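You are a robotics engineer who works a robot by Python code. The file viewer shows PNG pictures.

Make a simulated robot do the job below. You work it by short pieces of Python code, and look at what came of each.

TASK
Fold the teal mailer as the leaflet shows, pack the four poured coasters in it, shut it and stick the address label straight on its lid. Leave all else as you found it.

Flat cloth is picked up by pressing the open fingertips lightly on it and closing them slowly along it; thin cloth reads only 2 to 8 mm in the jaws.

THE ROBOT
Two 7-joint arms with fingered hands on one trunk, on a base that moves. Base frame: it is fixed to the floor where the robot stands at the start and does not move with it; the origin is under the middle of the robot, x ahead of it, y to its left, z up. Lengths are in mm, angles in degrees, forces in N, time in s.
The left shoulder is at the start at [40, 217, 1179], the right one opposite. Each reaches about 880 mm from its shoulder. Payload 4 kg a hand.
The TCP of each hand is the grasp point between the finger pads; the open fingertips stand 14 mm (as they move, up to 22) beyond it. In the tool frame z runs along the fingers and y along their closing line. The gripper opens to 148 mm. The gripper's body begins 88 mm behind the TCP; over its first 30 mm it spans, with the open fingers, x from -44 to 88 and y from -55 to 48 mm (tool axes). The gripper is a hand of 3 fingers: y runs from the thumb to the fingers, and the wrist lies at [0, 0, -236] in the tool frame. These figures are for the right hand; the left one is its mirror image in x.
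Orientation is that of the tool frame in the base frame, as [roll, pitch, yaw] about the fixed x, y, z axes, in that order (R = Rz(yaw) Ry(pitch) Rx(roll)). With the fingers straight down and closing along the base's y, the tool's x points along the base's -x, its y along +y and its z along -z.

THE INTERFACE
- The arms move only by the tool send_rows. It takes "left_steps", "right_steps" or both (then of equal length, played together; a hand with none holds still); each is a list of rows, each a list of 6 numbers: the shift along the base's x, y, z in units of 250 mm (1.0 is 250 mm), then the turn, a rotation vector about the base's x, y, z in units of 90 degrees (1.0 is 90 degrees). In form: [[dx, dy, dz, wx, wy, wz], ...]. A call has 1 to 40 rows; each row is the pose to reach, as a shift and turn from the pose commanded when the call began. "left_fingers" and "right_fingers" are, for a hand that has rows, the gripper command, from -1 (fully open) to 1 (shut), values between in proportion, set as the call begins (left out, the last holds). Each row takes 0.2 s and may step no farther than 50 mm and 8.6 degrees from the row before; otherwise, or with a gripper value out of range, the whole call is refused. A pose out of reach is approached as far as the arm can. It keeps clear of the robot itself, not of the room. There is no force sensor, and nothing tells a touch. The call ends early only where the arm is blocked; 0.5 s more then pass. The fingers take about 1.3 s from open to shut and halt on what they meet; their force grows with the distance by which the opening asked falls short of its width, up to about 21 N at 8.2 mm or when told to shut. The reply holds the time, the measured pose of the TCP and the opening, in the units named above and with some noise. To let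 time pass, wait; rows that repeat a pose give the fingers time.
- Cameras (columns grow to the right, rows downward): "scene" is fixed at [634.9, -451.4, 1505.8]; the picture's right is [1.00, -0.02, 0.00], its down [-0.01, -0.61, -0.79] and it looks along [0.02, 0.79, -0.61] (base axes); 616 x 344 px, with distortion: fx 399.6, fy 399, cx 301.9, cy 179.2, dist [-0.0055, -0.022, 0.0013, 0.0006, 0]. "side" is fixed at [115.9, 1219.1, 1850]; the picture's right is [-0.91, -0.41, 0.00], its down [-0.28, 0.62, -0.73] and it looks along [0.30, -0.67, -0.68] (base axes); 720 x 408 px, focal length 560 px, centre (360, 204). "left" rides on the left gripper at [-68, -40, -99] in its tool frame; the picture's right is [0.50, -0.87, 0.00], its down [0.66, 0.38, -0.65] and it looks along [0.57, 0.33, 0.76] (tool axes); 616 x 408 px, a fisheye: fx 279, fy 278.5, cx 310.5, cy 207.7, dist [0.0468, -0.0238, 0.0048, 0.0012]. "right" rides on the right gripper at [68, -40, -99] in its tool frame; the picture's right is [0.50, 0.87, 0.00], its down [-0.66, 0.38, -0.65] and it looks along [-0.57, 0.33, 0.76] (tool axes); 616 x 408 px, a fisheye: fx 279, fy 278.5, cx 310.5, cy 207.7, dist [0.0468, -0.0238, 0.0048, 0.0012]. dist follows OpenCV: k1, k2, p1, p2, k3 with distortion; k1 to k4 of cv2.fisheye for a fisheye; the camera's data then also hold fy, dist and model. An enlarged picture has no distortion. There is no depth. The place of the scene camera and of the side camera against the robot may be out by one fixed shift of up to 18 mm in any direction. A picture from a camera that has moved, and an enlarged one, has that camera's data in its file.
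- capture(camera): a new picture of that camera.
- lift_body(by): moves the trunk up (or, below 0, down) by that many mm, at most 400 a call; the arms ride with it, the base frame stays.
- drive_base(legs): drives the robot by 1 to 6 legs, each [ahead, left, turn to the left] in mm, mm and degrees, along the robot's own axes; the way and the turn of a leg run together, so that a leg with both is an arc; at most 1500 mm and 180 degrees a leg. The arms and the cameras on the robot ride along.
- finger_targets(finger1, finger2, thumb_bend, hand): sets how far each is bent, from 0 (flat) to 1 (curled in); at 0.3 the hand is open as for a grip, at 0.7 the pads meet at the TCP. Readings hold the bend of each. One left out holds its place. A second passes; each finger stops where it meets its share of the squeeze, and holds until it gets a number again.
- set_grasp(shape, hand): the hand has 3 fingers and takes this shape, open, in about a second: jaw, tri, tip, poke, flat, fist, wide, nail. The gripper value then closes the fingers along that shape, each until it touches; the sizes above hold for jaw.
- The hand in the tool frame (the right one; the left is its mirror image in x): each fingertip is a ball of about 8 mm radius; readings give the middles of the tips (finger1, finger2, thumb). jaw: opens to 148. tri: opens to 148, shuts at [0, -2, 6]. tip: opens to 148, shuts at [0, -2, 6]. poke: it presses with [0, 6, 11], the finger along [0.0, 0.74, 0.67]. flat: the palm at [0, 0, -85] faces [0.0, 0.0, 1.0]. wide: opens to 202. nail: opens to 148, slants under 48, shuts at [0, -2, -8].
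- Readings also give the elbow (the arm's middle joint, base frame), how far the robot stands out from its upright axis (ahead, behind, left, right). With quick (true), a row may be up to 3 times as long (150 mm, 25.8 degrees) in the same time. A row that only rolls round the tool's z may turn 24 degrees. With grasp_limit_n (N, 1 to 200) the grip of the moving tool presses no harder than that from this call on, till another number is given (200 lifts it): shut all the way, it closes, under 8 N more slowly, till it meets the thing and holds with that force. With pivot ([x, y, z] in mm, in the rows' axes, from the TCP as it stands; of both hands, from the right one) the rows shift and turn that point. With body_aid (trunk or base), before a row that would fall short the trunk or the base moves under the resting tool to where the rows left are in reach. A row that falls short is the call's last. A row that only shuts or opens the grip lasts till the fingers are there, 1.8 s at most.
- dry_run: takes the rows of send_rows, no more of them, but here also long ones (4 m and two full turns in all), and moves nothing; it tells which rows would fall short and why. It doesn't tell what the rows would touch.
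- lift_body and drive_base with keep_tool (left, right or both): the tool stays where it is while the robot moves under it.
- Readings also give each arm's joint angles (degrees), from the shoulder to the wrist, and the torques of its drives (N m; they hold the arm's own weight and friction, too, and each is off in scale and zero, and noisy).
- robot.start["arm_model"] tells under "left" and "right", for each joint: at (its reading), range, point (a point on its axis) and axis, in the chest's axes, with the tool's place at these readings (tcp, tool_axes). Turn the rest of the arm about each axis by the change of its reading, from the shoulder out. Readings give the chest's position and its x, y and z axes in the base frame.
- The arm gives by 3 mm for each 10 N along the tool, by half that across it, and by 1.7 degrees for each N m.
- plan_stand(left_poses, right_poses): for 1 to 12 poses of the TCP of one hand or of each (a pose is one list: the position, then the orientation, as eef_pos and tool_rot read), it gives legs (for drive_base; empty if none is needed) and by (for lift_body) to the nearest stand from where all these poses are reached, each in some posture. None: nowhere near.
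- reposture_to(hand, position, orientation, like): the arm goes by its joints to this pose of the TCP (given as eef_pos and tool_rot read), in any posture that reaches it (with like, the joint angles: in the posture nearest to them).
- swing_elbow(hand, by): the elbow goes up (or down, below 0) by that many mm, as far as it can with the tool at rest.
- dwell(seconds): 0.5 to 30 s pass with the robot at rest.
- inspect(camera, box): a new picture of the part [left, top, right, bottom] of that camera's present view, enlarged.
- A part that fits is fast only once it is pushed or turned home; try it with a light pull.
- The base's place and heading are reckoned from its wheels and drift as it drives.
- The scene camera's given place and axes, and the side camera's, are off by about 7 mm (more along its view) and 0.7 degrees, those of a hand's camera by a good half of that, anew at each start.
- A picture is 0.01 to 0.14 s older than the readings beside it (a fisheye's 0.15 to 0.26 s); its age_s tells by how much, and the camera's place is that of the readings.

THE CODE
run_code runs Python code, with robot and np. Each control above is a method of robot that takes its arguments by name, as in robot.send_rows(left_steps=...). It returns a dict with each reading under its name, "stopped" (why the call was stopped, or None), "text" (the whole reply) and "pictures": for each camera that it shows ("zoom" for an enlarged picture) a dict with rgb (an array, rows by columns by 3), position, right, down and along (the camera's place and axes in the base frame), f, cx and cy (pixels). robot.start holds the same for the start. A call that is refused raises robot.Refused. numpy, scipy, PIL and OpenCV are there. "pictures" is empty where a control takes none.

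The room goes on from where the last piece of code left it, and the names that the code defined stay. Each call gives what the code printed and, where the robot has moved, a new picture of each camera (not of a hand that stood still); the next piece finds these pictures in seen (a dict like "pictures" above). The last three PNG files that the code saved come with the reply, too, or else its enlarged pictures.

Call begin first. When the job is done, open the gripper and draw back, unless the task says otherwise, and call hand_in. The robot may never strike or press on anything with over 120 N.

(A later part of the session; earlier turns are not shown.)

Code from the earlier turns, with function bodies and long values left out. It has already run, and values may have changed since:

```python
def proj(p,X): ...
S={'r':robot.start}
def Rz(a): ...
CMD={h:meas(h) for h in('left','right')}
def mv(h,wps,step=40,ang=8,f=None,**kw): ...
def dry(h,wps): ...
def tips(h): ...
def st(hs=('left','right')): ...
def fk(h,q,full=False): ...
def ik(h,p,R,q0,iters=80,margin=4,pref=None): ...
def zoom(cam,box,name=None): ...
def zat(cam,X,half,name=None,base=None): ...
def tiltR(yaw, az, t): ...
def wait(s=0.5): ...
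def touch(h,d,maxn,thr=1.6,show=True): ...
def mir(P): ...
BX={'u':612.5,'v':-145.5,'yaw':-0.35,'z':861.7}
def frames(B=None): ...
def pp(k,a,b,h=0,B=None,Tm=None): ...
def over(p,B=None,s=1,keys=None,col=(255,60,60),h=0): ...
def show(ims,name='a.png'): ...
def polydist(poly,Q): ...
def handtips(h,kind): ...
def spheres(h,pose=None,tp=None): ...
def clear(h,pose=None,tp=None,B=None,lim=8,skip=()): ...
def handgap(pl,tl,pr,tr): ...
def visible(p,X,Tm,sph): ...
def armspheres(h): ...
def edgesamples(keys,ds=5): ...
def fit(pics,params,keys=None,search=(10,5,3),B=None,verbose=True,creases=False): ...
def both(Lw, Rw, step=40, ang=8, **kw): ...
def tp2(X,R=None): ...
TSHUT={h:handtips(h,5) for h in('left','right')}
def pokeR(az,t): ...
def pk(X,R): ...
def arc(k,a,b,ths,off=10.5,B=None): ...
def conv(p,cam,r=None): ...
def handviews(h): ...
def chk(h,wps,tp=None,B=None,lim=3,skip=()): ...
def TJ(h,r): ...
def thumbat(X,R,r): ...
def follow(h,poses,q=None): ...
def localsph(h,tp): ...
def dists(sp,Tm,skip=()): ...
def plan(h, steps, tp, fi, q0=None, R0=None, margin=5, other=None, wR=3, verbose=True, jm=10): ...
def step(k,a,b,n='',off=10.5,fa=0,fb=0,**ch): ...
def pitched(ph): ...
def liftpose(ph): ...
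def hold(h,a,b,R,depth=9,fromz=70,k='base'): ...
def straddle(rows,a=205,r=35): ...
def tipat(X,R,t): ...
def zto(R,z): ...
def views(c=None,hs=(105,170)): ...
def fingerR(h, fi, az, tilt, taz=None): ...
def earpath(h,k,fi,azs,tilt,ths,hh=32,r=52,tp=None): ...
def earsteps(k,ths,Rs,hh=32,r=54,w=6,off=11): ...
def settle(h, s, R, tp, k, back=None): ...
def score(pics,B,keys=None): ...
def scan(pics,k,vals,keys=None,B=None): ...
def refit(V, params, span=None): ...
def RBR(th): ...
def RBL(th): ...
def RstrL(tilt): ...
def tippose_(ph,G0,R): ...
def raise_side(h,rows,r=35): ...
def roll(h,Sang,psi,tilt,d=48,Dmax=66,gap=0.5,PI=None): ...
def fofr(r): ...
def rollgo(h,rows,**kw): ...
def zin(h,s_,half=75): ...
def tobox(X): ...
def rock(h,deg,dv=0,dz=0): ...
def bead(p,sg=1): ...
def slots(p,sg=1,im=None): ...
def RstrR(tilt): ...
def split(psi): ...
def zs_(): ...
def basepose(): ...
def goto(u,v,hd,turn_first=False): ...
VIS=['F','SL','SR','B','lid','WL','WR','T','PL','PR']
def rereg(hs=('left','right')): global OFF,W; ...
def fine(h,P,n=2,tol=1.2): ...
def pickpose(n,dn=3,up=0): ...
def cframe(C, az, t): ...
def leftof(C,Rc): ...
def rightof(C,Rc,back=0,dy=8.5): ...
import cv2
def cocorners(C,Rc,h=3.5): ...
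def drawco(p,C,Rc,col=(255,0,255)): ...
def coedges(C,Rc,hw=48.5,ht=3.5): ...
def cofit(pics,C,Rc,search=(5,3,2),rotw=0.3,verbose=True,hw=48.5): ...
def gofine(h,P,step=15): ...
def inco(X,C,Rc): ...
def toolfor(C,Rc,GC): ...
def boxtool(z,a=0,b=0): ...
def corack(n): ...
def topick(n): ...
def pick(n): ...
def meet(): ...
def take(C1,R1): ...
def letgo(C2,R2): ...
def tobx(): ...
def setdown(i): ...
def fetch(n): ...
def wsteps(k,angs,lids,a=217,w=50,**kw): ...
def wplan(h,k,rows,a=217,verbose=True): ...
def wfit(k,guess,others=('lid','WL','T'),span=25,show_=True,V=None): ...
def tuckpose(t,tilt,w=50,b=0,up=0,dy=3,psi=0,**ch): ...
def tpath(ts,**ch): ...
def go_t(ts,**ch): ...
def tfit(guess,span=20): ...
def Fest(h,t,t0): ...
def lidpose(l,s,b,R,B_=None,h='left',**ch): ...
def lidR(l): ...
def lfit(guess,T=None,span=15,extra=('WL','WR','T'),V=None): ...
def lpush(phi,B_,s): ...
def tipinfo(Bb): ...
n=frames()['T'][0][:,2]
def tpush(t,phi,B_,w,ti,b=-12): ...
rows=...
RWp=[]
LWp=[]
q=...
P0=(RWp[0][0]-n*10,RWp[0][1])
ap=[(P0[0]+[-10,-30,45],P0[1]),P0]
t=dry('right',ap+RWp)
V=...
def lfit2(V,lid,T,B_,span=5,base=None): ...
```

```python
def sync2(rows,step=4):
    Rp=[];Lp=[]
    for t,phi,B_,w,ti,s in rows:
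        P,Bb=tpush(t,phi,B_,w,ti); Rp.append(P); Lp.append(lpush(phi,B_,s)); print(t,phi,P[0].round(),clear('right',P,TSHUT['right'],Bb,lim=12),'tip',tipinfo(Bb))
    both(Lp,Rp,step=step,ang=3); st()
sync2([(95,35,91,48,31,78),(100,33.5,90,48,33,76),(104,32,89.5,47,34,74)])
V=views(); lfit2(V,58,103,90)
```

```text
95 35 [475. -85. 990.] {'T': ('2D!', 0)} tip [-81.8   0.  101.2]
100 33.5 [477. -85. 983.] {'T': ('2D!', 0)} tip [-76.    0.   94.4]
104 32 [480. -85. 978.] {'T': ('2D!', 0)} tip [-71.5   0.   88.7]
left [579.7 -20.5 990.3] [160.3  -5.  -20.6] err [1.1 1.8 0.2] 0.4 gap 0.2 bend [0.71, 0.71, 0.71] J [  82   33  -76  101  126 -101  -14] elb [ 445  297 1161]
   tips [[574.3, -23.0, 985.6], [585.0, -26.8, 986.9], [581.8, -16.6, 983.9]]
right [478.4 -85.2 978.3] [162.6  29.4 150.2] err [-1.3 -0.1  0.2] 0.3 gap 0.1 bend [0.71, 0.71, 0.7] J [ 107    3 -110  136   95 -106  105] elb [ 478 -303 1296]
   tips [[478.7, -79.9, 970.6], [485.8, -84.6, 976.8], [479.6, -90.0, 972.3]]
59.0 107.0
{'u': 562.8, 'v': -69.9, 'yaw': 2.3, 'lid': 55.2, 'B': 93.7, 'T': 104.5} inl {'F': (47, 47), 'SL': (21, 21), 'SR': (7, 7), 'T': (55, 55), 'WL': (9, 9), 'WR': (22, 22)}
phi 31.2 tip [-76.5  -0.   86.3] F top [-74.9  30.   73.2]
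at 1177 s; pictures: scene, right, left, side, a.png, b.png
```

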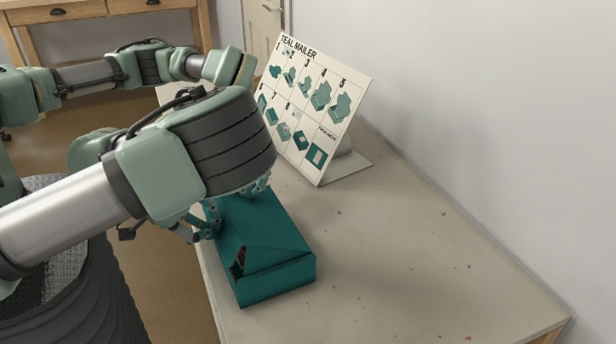

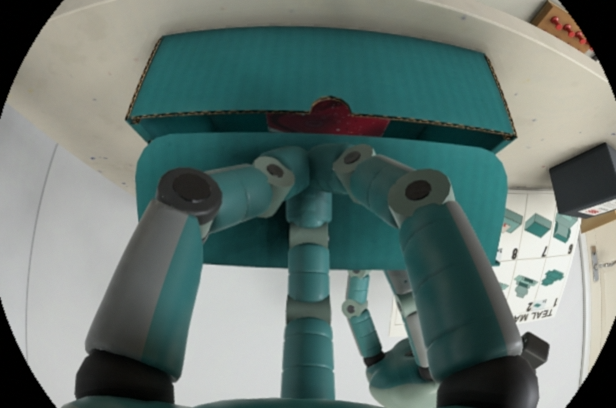

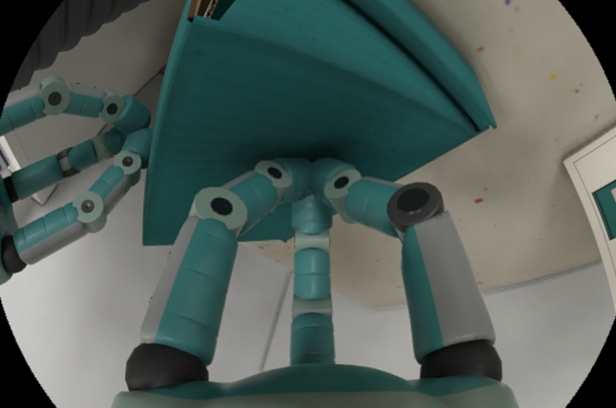

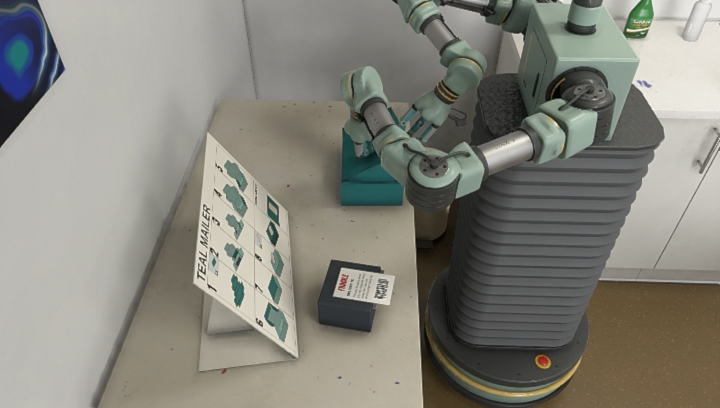

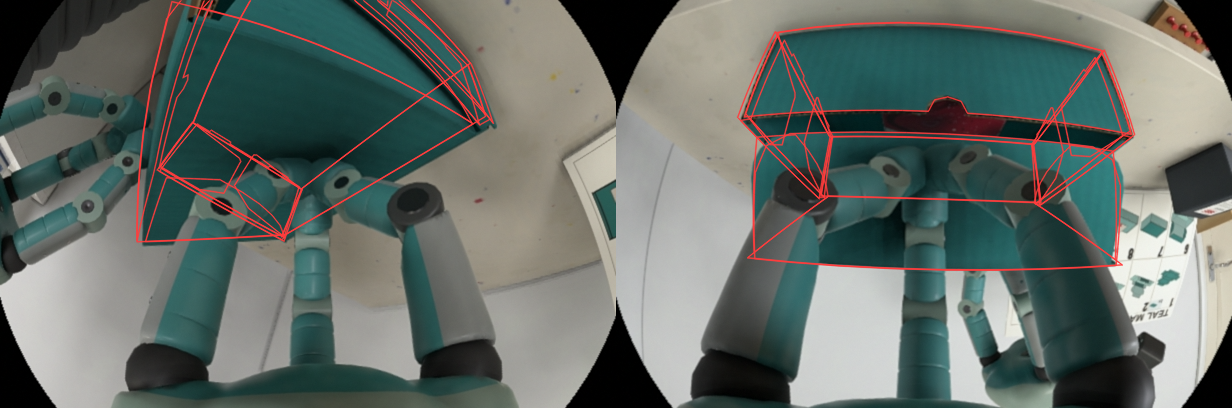

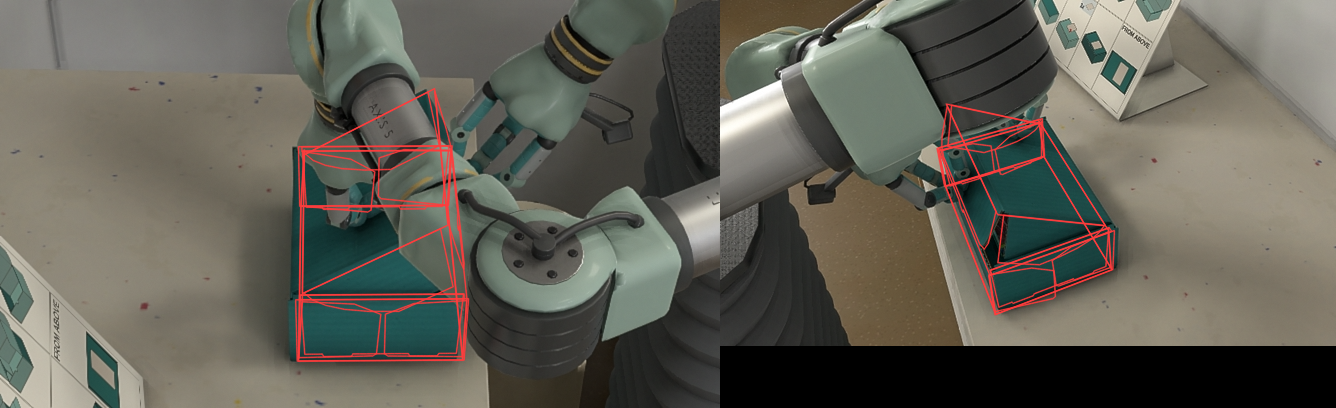

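```python
def fullfit(V,lid,T,B_,du=(0,4,8),dy=(0,)):
    best=None; u0=BX['u']; y0=BX['yaw']
    for d in du:
      for y in dy:
        for t in(T-5,T,T+5):
            Bb=dict(BX,u=u0+d,yaw=y0+y,lid=lid,T=t,B=B_); fit(V,['u','v','yaw','lid','B','T'],keys=VIS,B=Bb,search=(4,3),verbose=False); s=score(V,Bb,VIS)
            if best is None or s>best[0]: best=(s,Bb)
    BX.update(best[1]); fit(V,['u','v','yaw','lid','B','T'],keys=VIS,search=(3,2))
    print('phi',round(180-BX['B']-BX['lid'],1),'tip',tipinfo(BX),'F top',tobox(pp('F',-149.5,30,1.25)).round(1))
    show([over(V[0]),over(V[1])],'a.png'); show([over(V[2]),over(V[3])],'b.png')
fullfit(V,58,98,90,du=(3,6))
z1=zat('scene',pp('base',-70,-108,85),30); z2=zat('left',pp('base',-70,100,85),80); show([z1,z2],'c.png')
```

```text
{'u': 566.2, 'v': -70.1, 'yaw': 2.5, 'lid': 57.4, 'B': 91.8, 'T': 93.2} inl {'F': (44, 44), 'SL': (28, 28), 'SR': (28, 28), 'T': (102, 102), 'WL': (6, 6), 'WR': (19, 19)}
phi 30.8 tip [-86.3  -0.   90.6] F top [-74.9  30.   73.2]
at 1177 s; pictures: a.png, b.png, c.png
```

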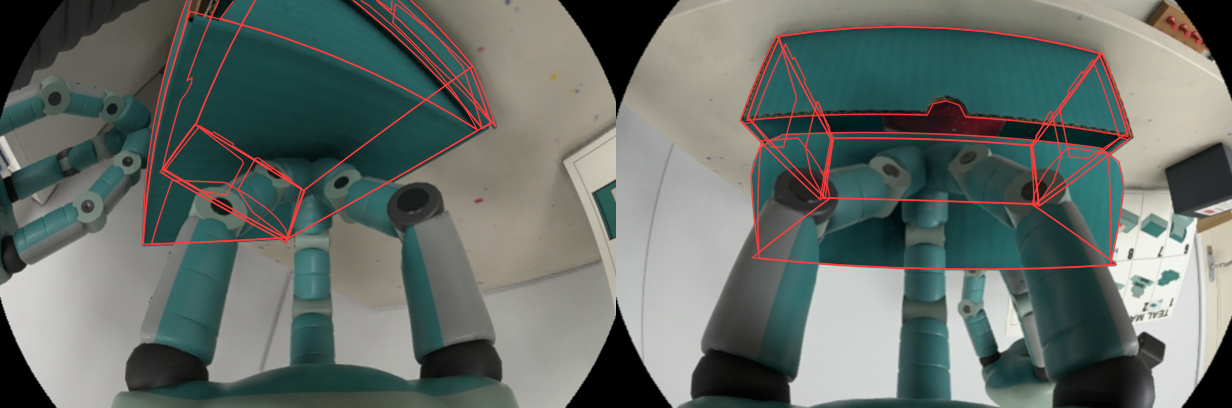

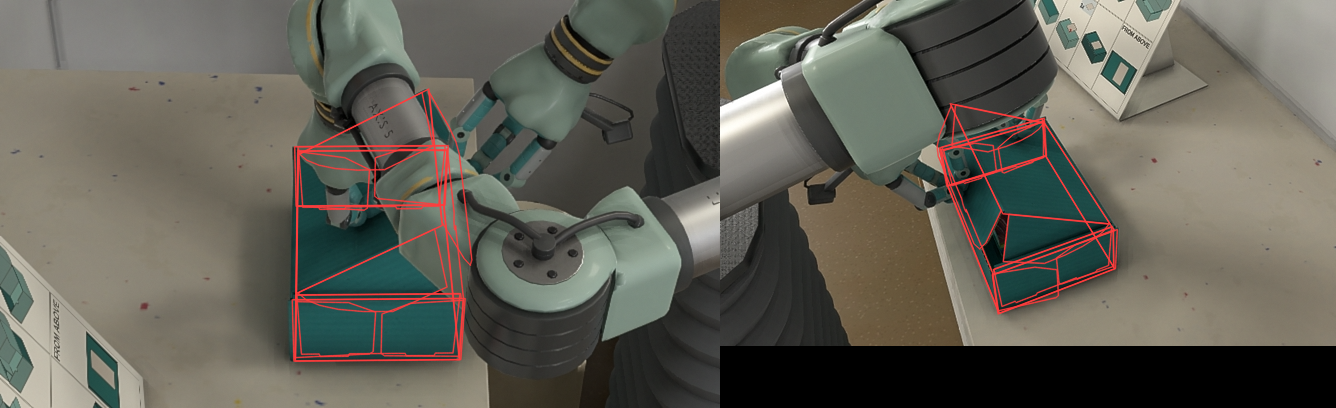

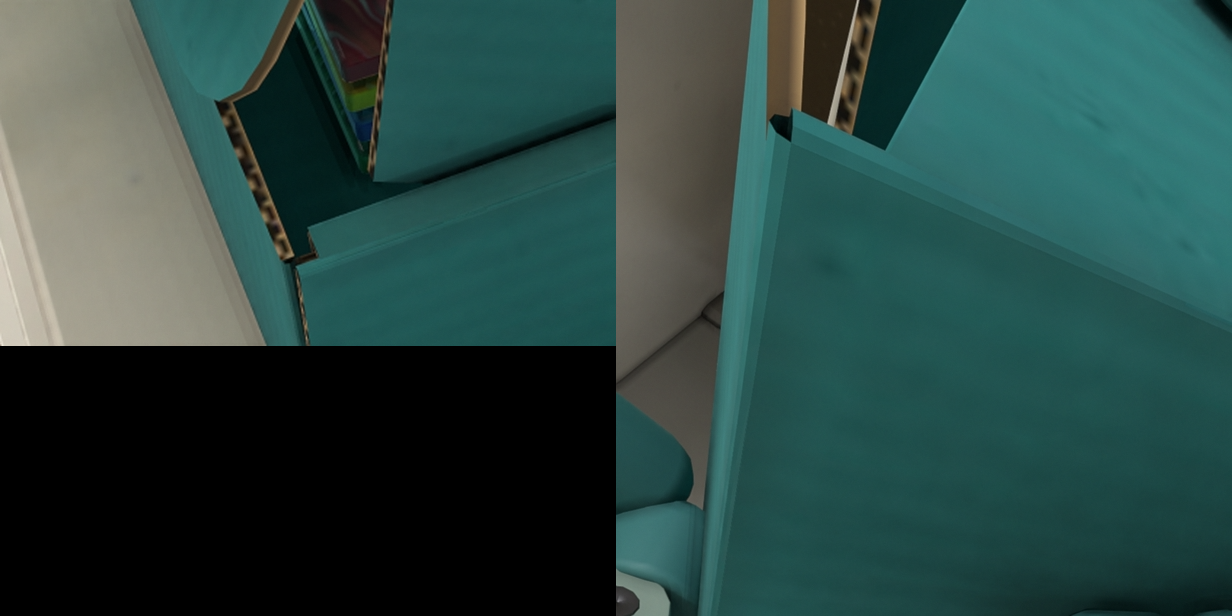

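```python
R=CMD['left'][1]; n=frames()['lid'][0][:,2]; print(n)
p=CMD['left'][0]; mv('left',[(p-n*7,R)],step=4); wait(0.5)
V=views(); fullfit(V,BX['lid'],BX['T'],BX['B'],du=(0,))
Ph,_=lidpose(BX['lid'],12,30,R); n=frames()['lid'][0][:,2]
tb=(Ph[0]+TSHUT['left']@R.T-frames()['lid'][1])@frames()['lid'][0]; print((tb-[149.3,0,0]).round(1))
mv('left',[(Ph[0]-n*6,R)],step=12); fine('left',(Ph[0]-n*3,R)); d=(n+np.array([0,0,-1.])); d/=np.linalg.norm(d)
touch('left',d*1.5,8,thr=4.5); st()
V=views(); fullfit(V,BX['lid'],BX['T'],BX['B'],du=(0,))
```

```text
[-0.5 -0.  -0.9]
{'u': 566.5, 'v': -69.7, 'yaw': 2.7, 'lid': 57.0, 'B': 92.3, 'T': 93.9} inl {'F': (48, 48), 'SL': (22, 22), 'SR': (40, 40), 'T': (105, 105), 'WL': (4, 4), 'WR': (18, 18)}
phi 30.7 tip [-86.2   0.   90. ] F top [-74.9  30.   73.2]
[[ 16.5  29.6 -10.2]
 [ 10.1  26.2 -14.9]
 [  9.4  34.3 -12. ]]
[637.1 -35.1 957.4] meas [636.2 -33.4 957.9] F 0 tips z [953.2 954.5 951.5]
[636.7 -35.1 956. ] meas [636.5 -33.2 957.4] F 1.6 tips z [952.7 954.  951. ]
[636.3 -35.1 954.5] meas [636.5 -33.1 957. ] F 4.2 tips z [952.3 953.6 950.6]
[635.9 -35.1 953.1] meas [636.4 -33.  956.9] F 5.5 tips z [952.2 953.5 950.5]
[635.6 -35.1 951.6] meas [636.5 -33.  956.5] F 7.6 tips z [951.8 953.1 950.1]
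[635.2 -35.1 950.2] meas [637.  -33.7 955.4] F 10.0 tips z [950.7 952.1 949. ]
left [637.  -33.7 955.4] [160.2  -5.3 -20.5] err [1.8 1.4 5.2] 0.4 gap 0.2 bend [0.71, 0.71, 0.71] J [  79   27  -74   85  123 -100  -24] elb [ 459  260 1141]
   tips [[631.6, -36.2, 950.7], [642.3, -39.9, 952.1], [639.1, -29.8, 949.0]]
right [478.2 -85.3 978.2] [162.8  29.5 150.3] err [-1.6 -0.2  0.1] 0.4 gap 0.1 bend [0.71, 0.71, 0.7] J [ 107    3 -110  136   95 -106  105] elb [ 479 -303 1298]
   tips [[478.4, -80.0, 970.5], [485.6, -84.8, 976.7], [479.3, -90.1, 972.2]]
{'u': 566.1, 'v': -69.6, 'yaw': 2.5, 'lid': 58.3, 'B': 91.2, 'T': 91.4} inl {'F': (45, 45), 'SL': (29, 29), 'SR': (19, 19), 'T': (80, 80), 'WL': (5, 5), 'WR': (14, 14)}
phi 30.5 tip [-87.4   0.   90.8] F top [-74.9  30.   73.2]
at 1183 s; pictures: scene, left, side, a.png, b.png
```

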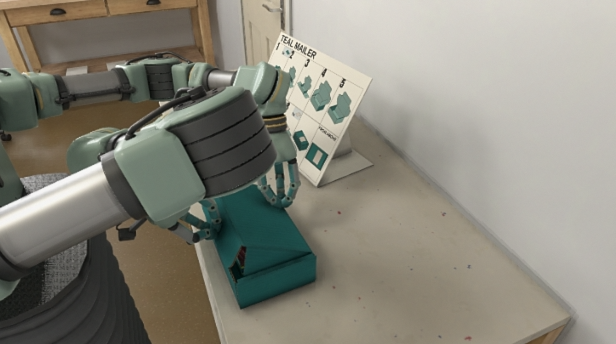

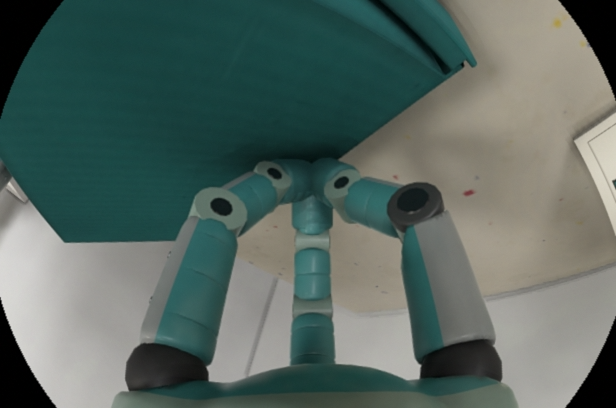

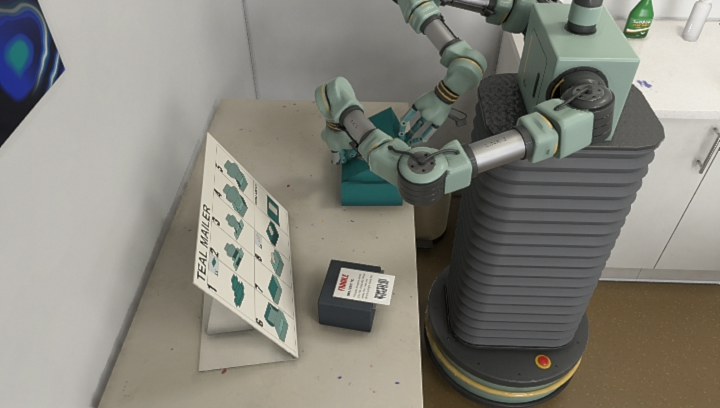

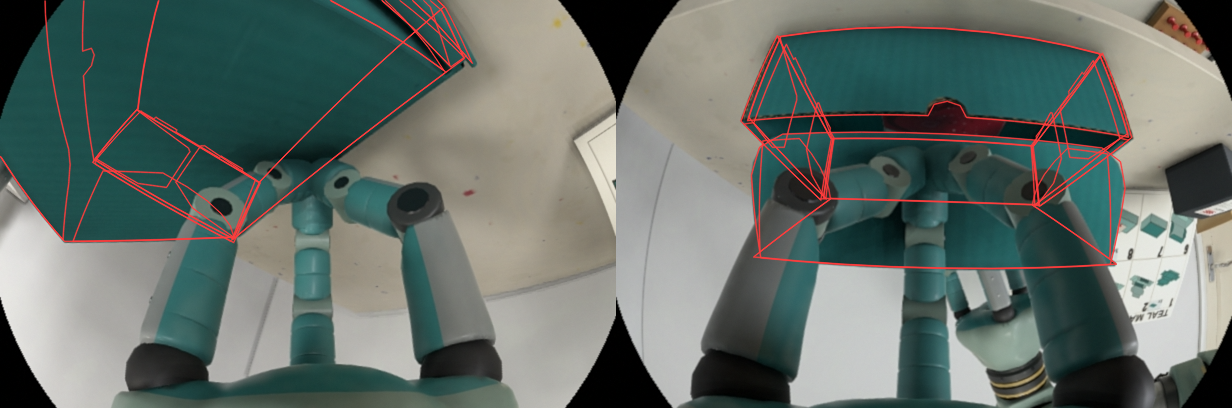

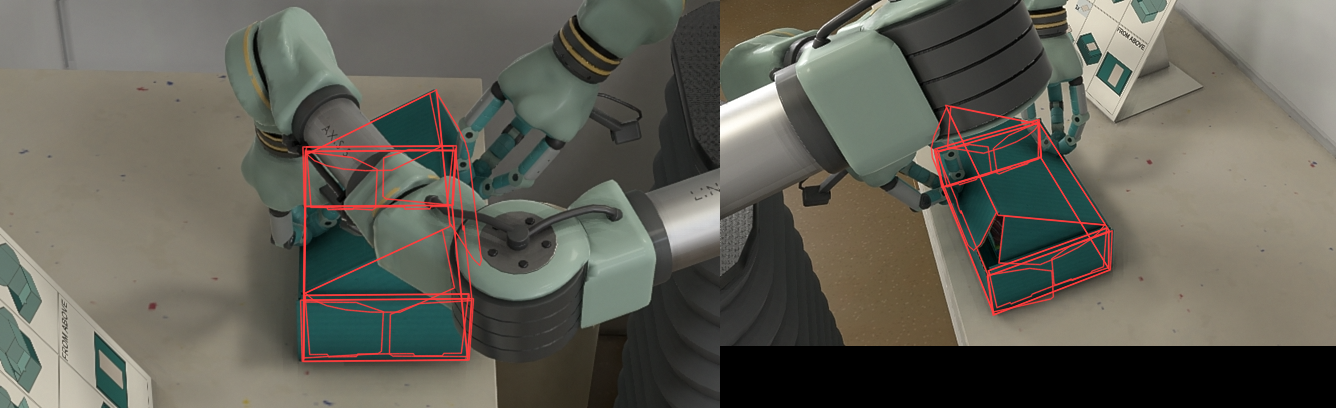

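```python
ea=Rz(BX['yaw'])@np.array([1.,0,0]); p,R=CMD['right']
mv('right',[(p+ea*11+[0,0,-3.5],R)],step=2.5); st()
V=views(); fullfit(V,57.5,104,91,du=(0,3))
z1=zat('scene',pp('base',-70,-100,80),30); z2=zat('right',pp('base',-75,60,78),90); show([z1,z2],'c.png')
```

```text
left [637.  -33.8 955.5] [160.3  -5.4 -20.5] err [1.8 1.4 5.3] 0.4 gap 0.2 bend [0.71, 0.71, 0.71] J [  79   27  -74   84  123 -100  -24] elb [ 459  260 1141]
   tips [[631.6, -36.3, 950.8], [642.3, -40.0, 952.2], [639.1, -29.9, 949.1]]
right [486.8 -83.7 976.5] [162.6  29.6 150.4] err [-4.   1.   1.9] 0.2 gap 0.1 bend [0.71, 0.71, 0.7] J [ 106    4 -110  134   94 -105  102] elb [ 481 -310 1290]
   tips [[487.0, -78.3, 968.8], [494.0, -82.7, 974.4], [488.0, -88.4, 970.5]]
{'u': 566.5, 'v': -70.7, 'yaw': 2.7, 'lid': 57.3, 'B': 92.0, 'T': 107.1} inl {'F': (55, 55), 'SL': (29, 29), 'SR': (33, 33), 'T': (76, 76), 'WL': (17, 17), 'WR': (32, 32)}
phi 30.7 tip [-71.5  -0.   84.4] F top [-74.9  30.   73.2]
at 1185 s; pictures: scene, right, side, a.png, b.png, c.png
```

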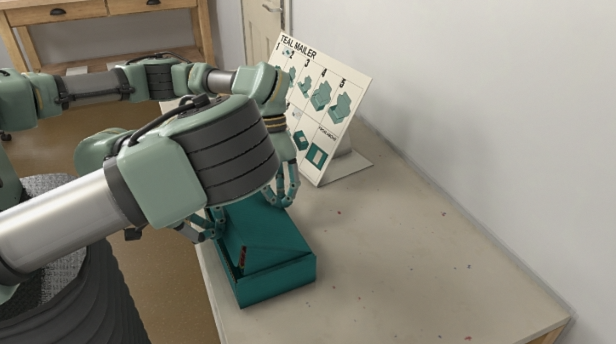

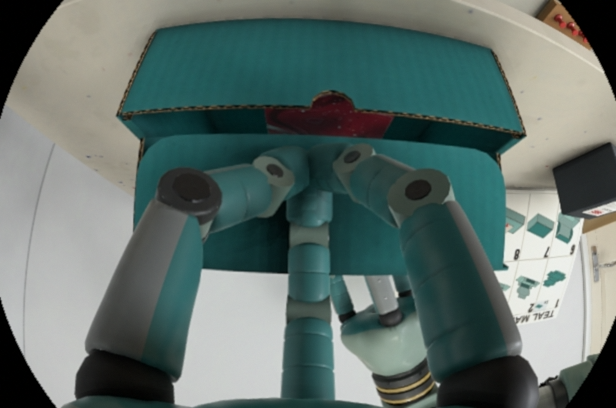

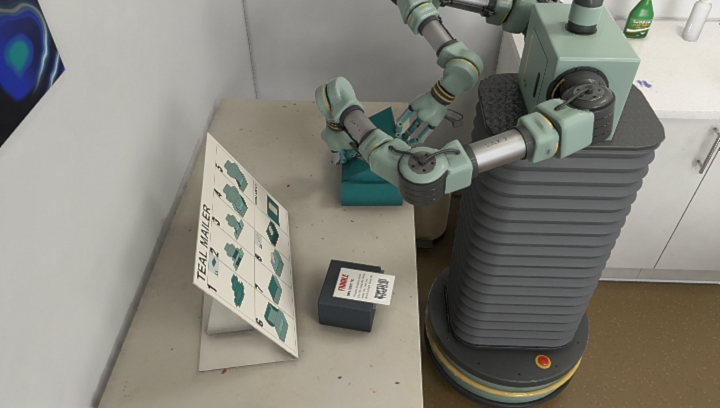

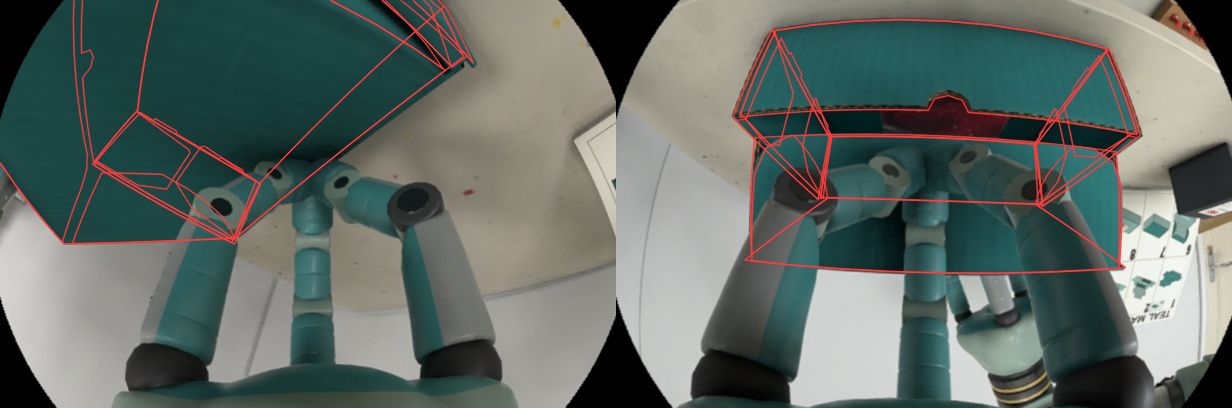

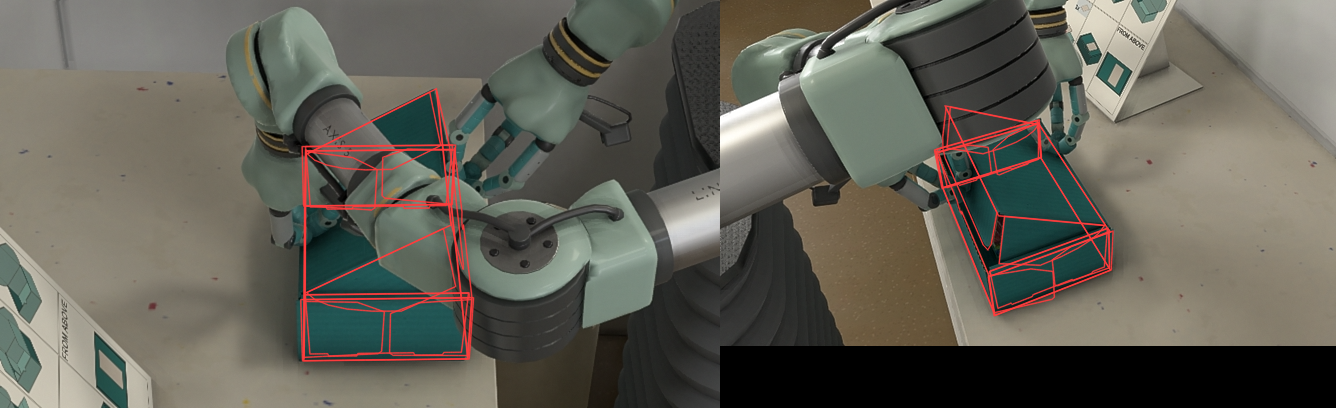

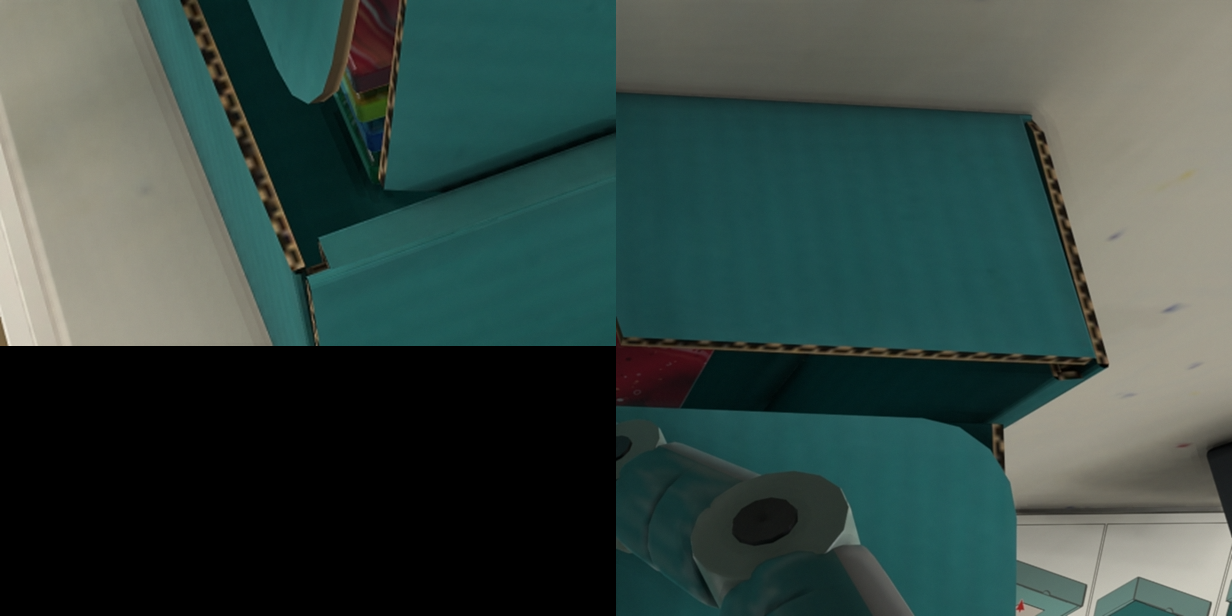

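```python
p,R=CMD['right']
mv('right',[(p-ea*1.5+[0,0,-9],R),(p-ea*2.5+[0,0,-19],R)],step=2.5); st()
V=views(); fullfit(V,64.5,106,92,du=(0,))
z1=zat('scene',pp('base',-70,-100,80),30); z2=zat('right',pp('base',-75,60,78),90); show([z1,z2],'c.png')
```

```text
left [636.7 -34.7 956.8] [160.3  -5.4 -20.5] err [1.6 0.5 6.6] 0.4 gap 0.2 bend [0.71, 0.71, 0.71] J [  78   26  -74   84  122 -100  -24] elb [ 460  258 1137]
   tips [[631.3, -37.2, 952.1], [642.0, -40.9, 953.5], [638.8, -30.8, 950.4]]
right [484.2 -86.6 956.7] [162.7  29.7 150.5] err [-4.  -1.8  1.1] 0.3 gap 0.1 bend [0.71, 0.71, 0.7] J [ 103    3 -113  134   91 -106  104] elb [ 486 -305 1273]
   tips [[484.0, -81.8, 949.8], [491.5, -85.6, 954.6], [485.5, -91.3, 950.7]]
{'u': 564.9, 'v': -71.2, 'yaw': 3.0, 'lid': 65.3, 'B': 90.3, 'T': 101.7} inl {'F': (59, 59), 'SL': (19, 19), 'SR': (24, 24), 'T': (66, 66), 'WL': (5, 5), 'WR': (14, 14)}
phi 24.4 tip [-75.8   0.   69.6] F top [-74.9  30.   73.2]
at 1187 s; pictures: scene, right, side, a.png, b.png, c.png
```

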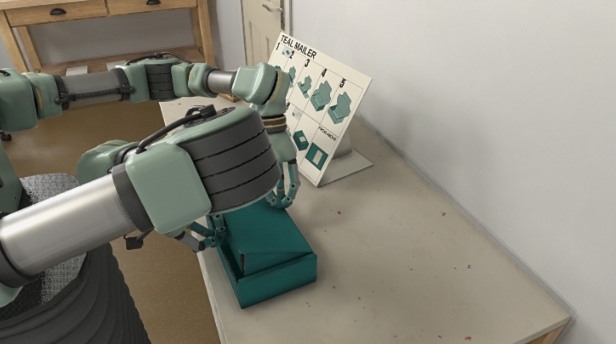

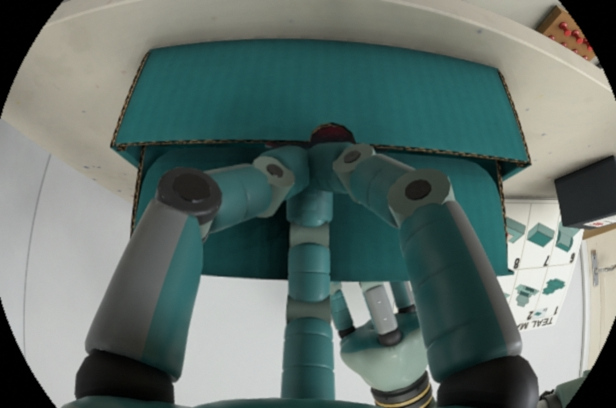

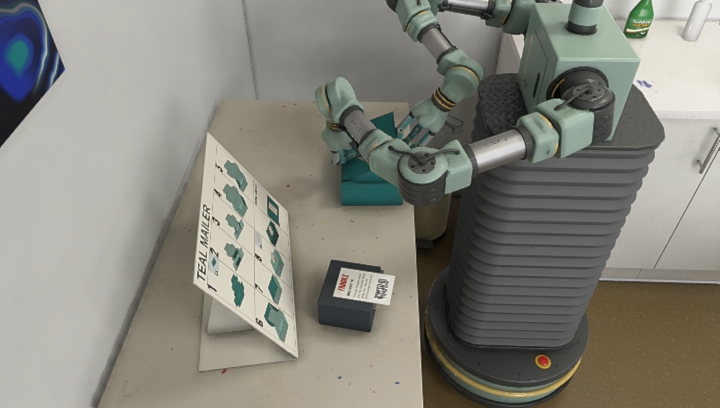

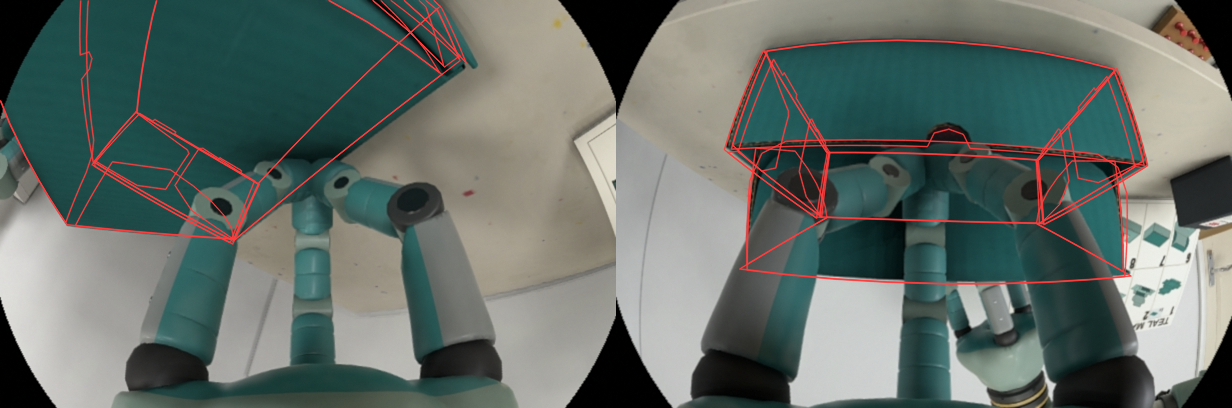

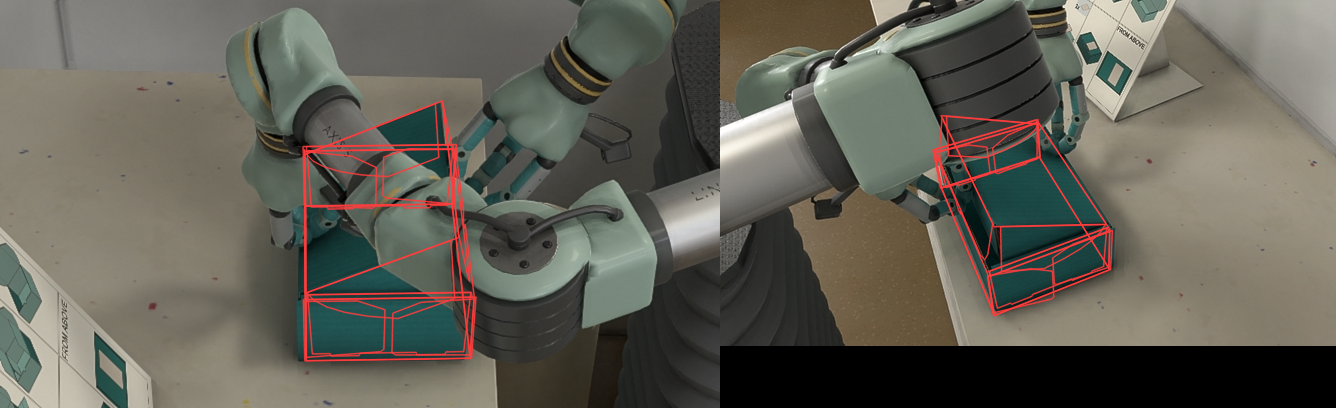

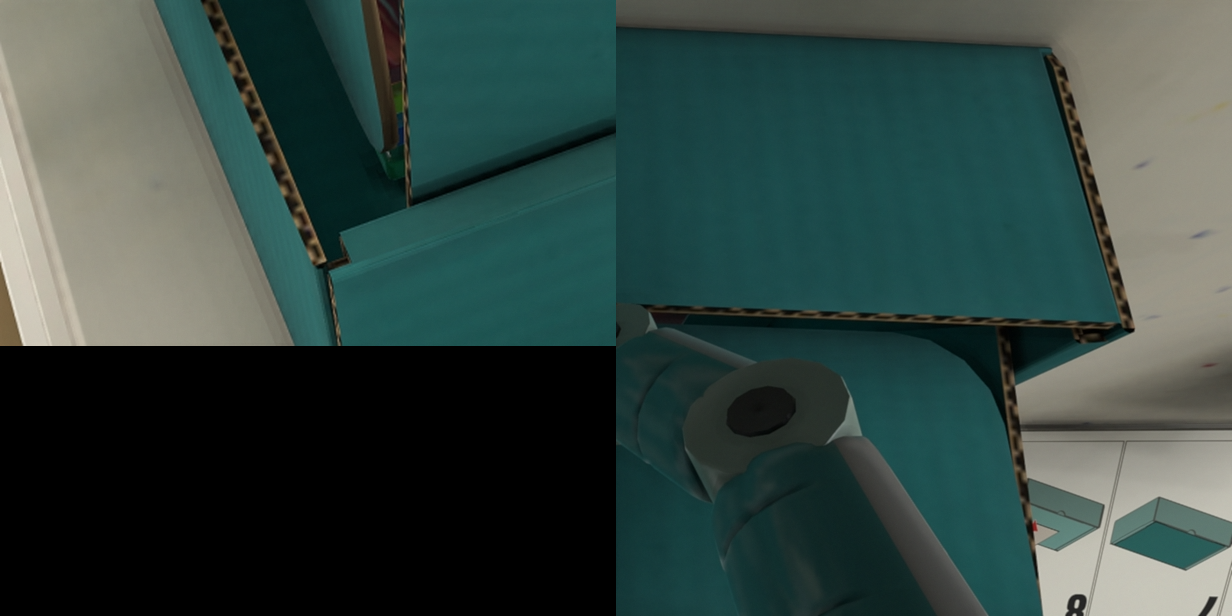

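```python
z3=zat('right',pp('base',-75,-70,78),90); z4=zat('side',pp('base',-20,0,90),55); z5=zat('scene',pp('base',-10,-100,70),60)
VV=[V[0],V[1],z1,z2,z3,z4,z5]
BX.update(u=567,v=-70.5,yaw=2.7,lid=63,B=91,T=106)
fit(VV,['u','v','yaw','lid','B','T','F'],keys=VIS,search=(5,3,2)); print('phi',round(180-BX['B']-BX['lid'],1),'tip',tipinfo(BX),'F top',tobox(pp('F',-149.5,30,1.25)).round(1))
tb=(tips('right')-frames()['T'][1])@frames()['T'][0]; print((tb-[298.5,0,0]).round(1), [tobox(x).round(1) for x in tips('right')])
show([over(z1),over(z2)],'a.png'); show([over(z4),over(z3)],'b.png'); show([over(z5),over(V[0])],'c.png')
```

```text
{'u': 564.9, 'v': -71.5, 'yaw': 3.1, 'lid': 64.1, 'B': 90.0, 'T': 104.2, 'F': 89.9} inl {'F': (111, 111), 'SL': (31, 31), 'SR': (37, 37), 'T': (112, 112), 'WL': (7, 7), 'WR': (44, 44)}
phi 25.9 tip [-72.7  -0.   72.9] F top [-75.2  30.   73.2]
[[ 53.8  -6.  -12.8]
 [ 47.7 -10.1  -6.7]
 [ 52.7 -15.5 -12.1]] [array([-81.4,  -6. ,  88.1]), array([-74.1, -10.1,  92.9]), array([-80.4, -15.5,  89. ])]
at 1187 s; pictures: a.png, b.png, c.png
```

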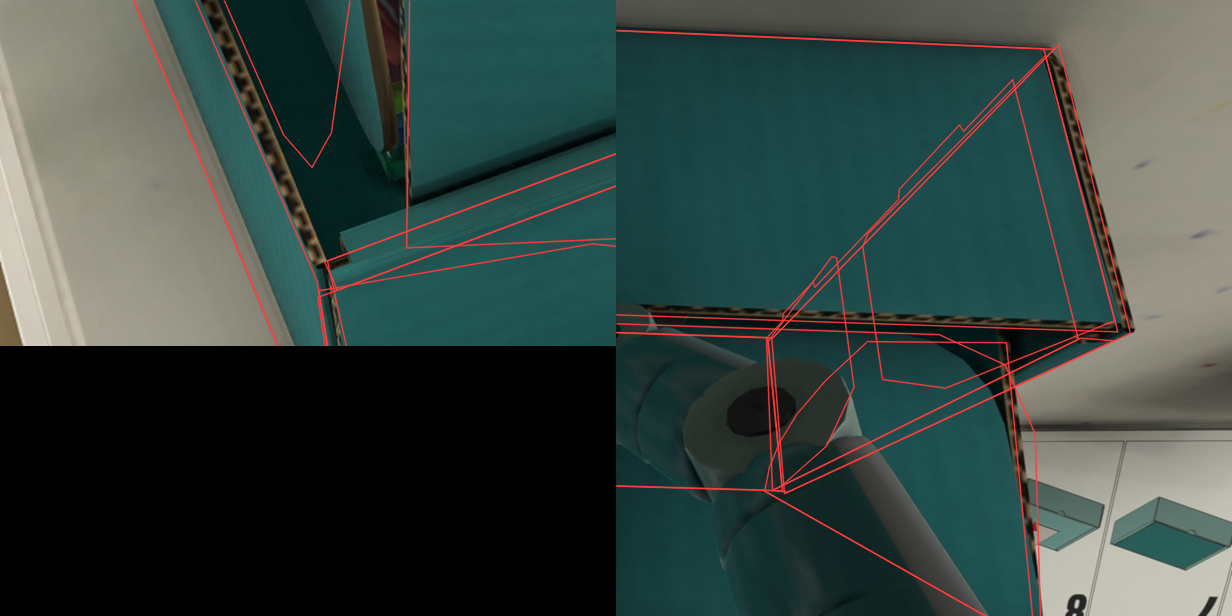

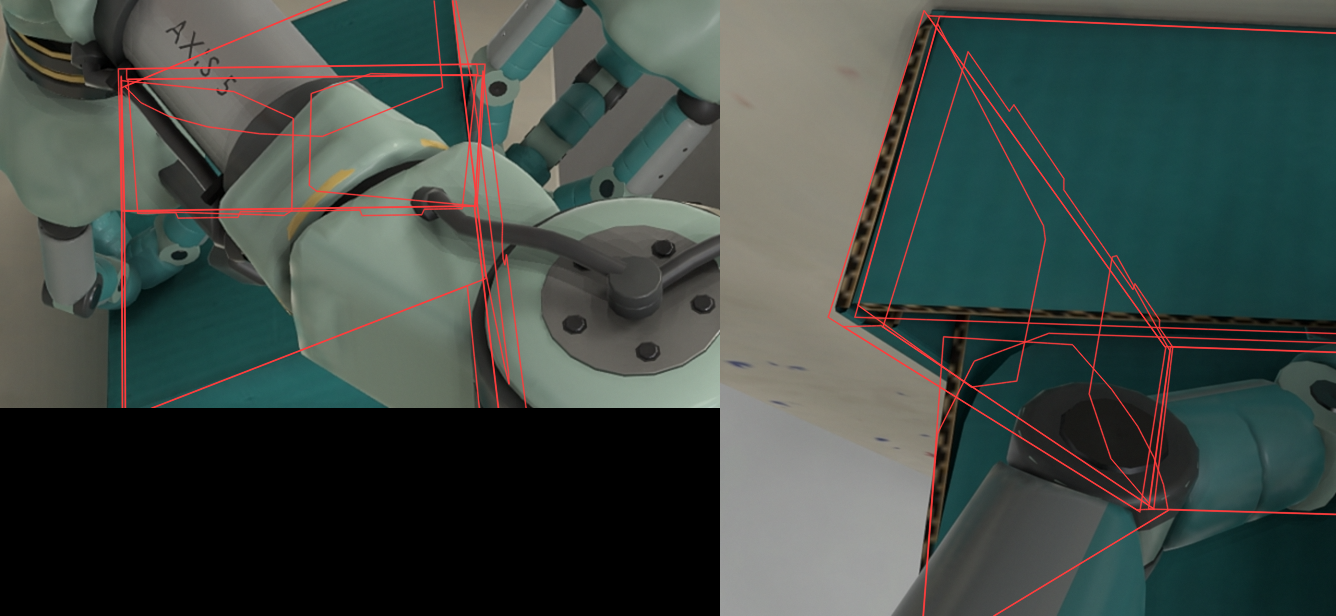

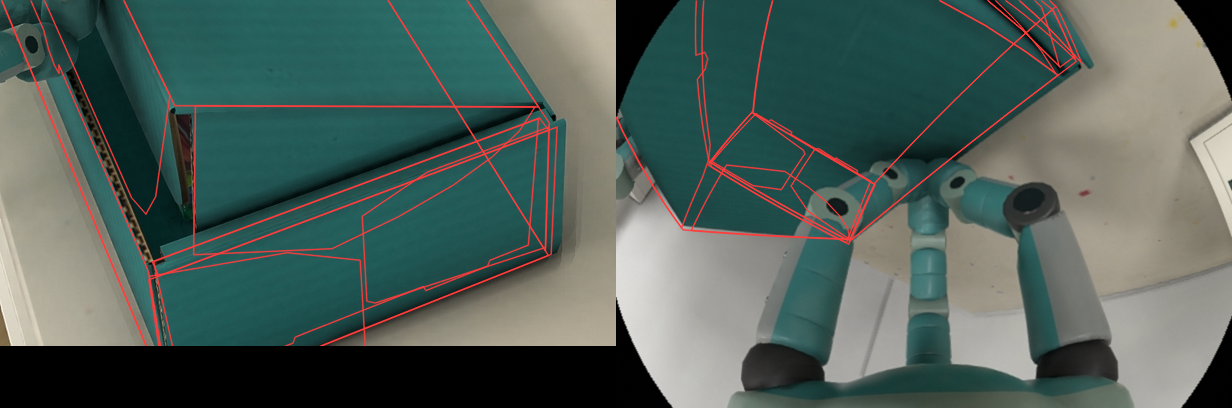

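```python
z6=zat('scene',pp('base',-60,-100,100),32)
Tm=frames(); Rb,tb_=Tm['base']
def sideview(p,b,a0=-100,a1=0,z0=40,z1=160,sc=5):
    A,Z=np.meshgrid(np.arange(a0,a1,1/sc),np.arange(z1,z0,-1/sc)); X=np.stack([A,np.full_like(A,b),Z],-1).reshape(-1,3)@Rb.T+tb_
    uv=proj(p,X).astype(np.float32).reshape(*A.shape,2); im=cv2.remap(np.ascontiguousarray(p['rgb']),uv[...,0],uv[...,1],cv2.INTER_LINEAR); im=np.clip(im*1.5,0,255).astype(np.uint8)
    for a in range(a0,a1,10): cv2.line(im,(int((a-a0)*sc),0),(int((a-a0)*sc),8),(255,255,0),1); cv2.putText(im,str(a),(int((a-a0)*sc)-10,20),0,0.35,(255,255,0),1)
    for z in range(z0,z1,10): cv2.line(im,(0,int((z1-z)*sc)),(8,int((z1-z)*sc)),(255,255,0),1); cv2.putText(im,str(z),(10,int((z1-z)*sc)+4),0,0.35,(255,255,0),1)
    return im
show([sideview(z5,-102),sideview(z5,-115.5)],'a.png'); show([z6],'b.png')
```

```text
at 1187 s; pictures: a.png, b.png
```

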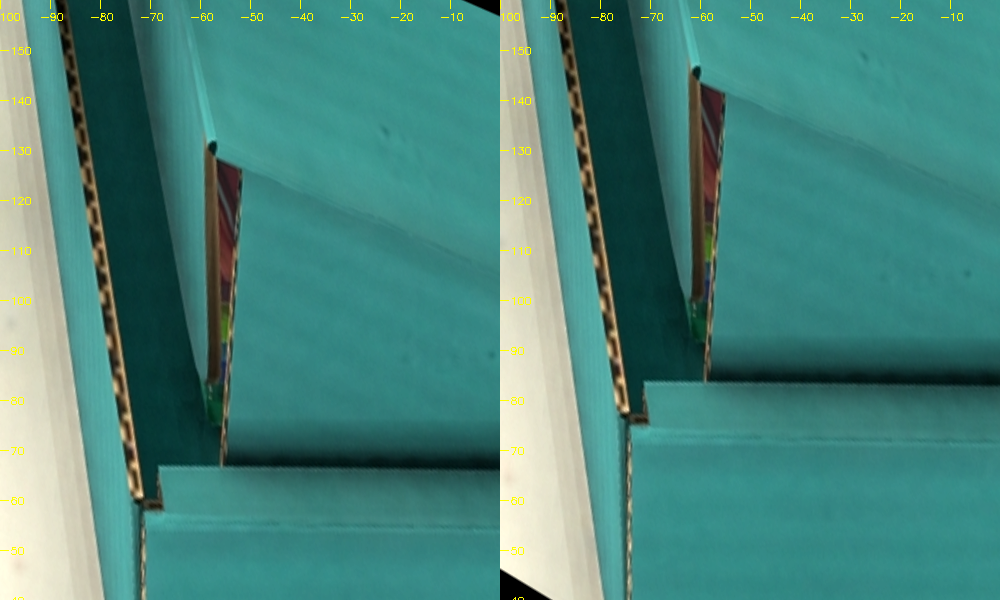

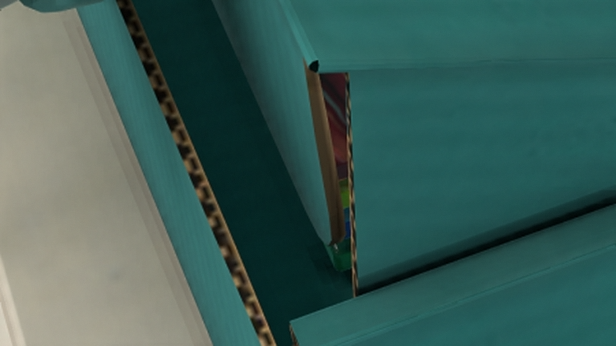

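```python
X=tips('right')[1]
z7=zat('side',X,32); z8=zat('scene',X,28); z9=zoom('left',[0,90,160,250]); z10=zoom('right',[230,90,400,260])
def mark(p,Xs,col=(255,0,255)):
    im=p['rgb'].copy()
    for x in Xs:
        uv=proj(p,x)[0]; cv2.circle(im,(int(uv[0]),int(uv[1])),3,col,-1)
    return im
show([mark(z7,tips('right')),mark(z8,tips('right'))],'a.png'); show([mark(z9,tips('right')),mark(z10,tips('right'))],'b.png')
```

```text
at 1187 s; pictures: a.png, b.png
```

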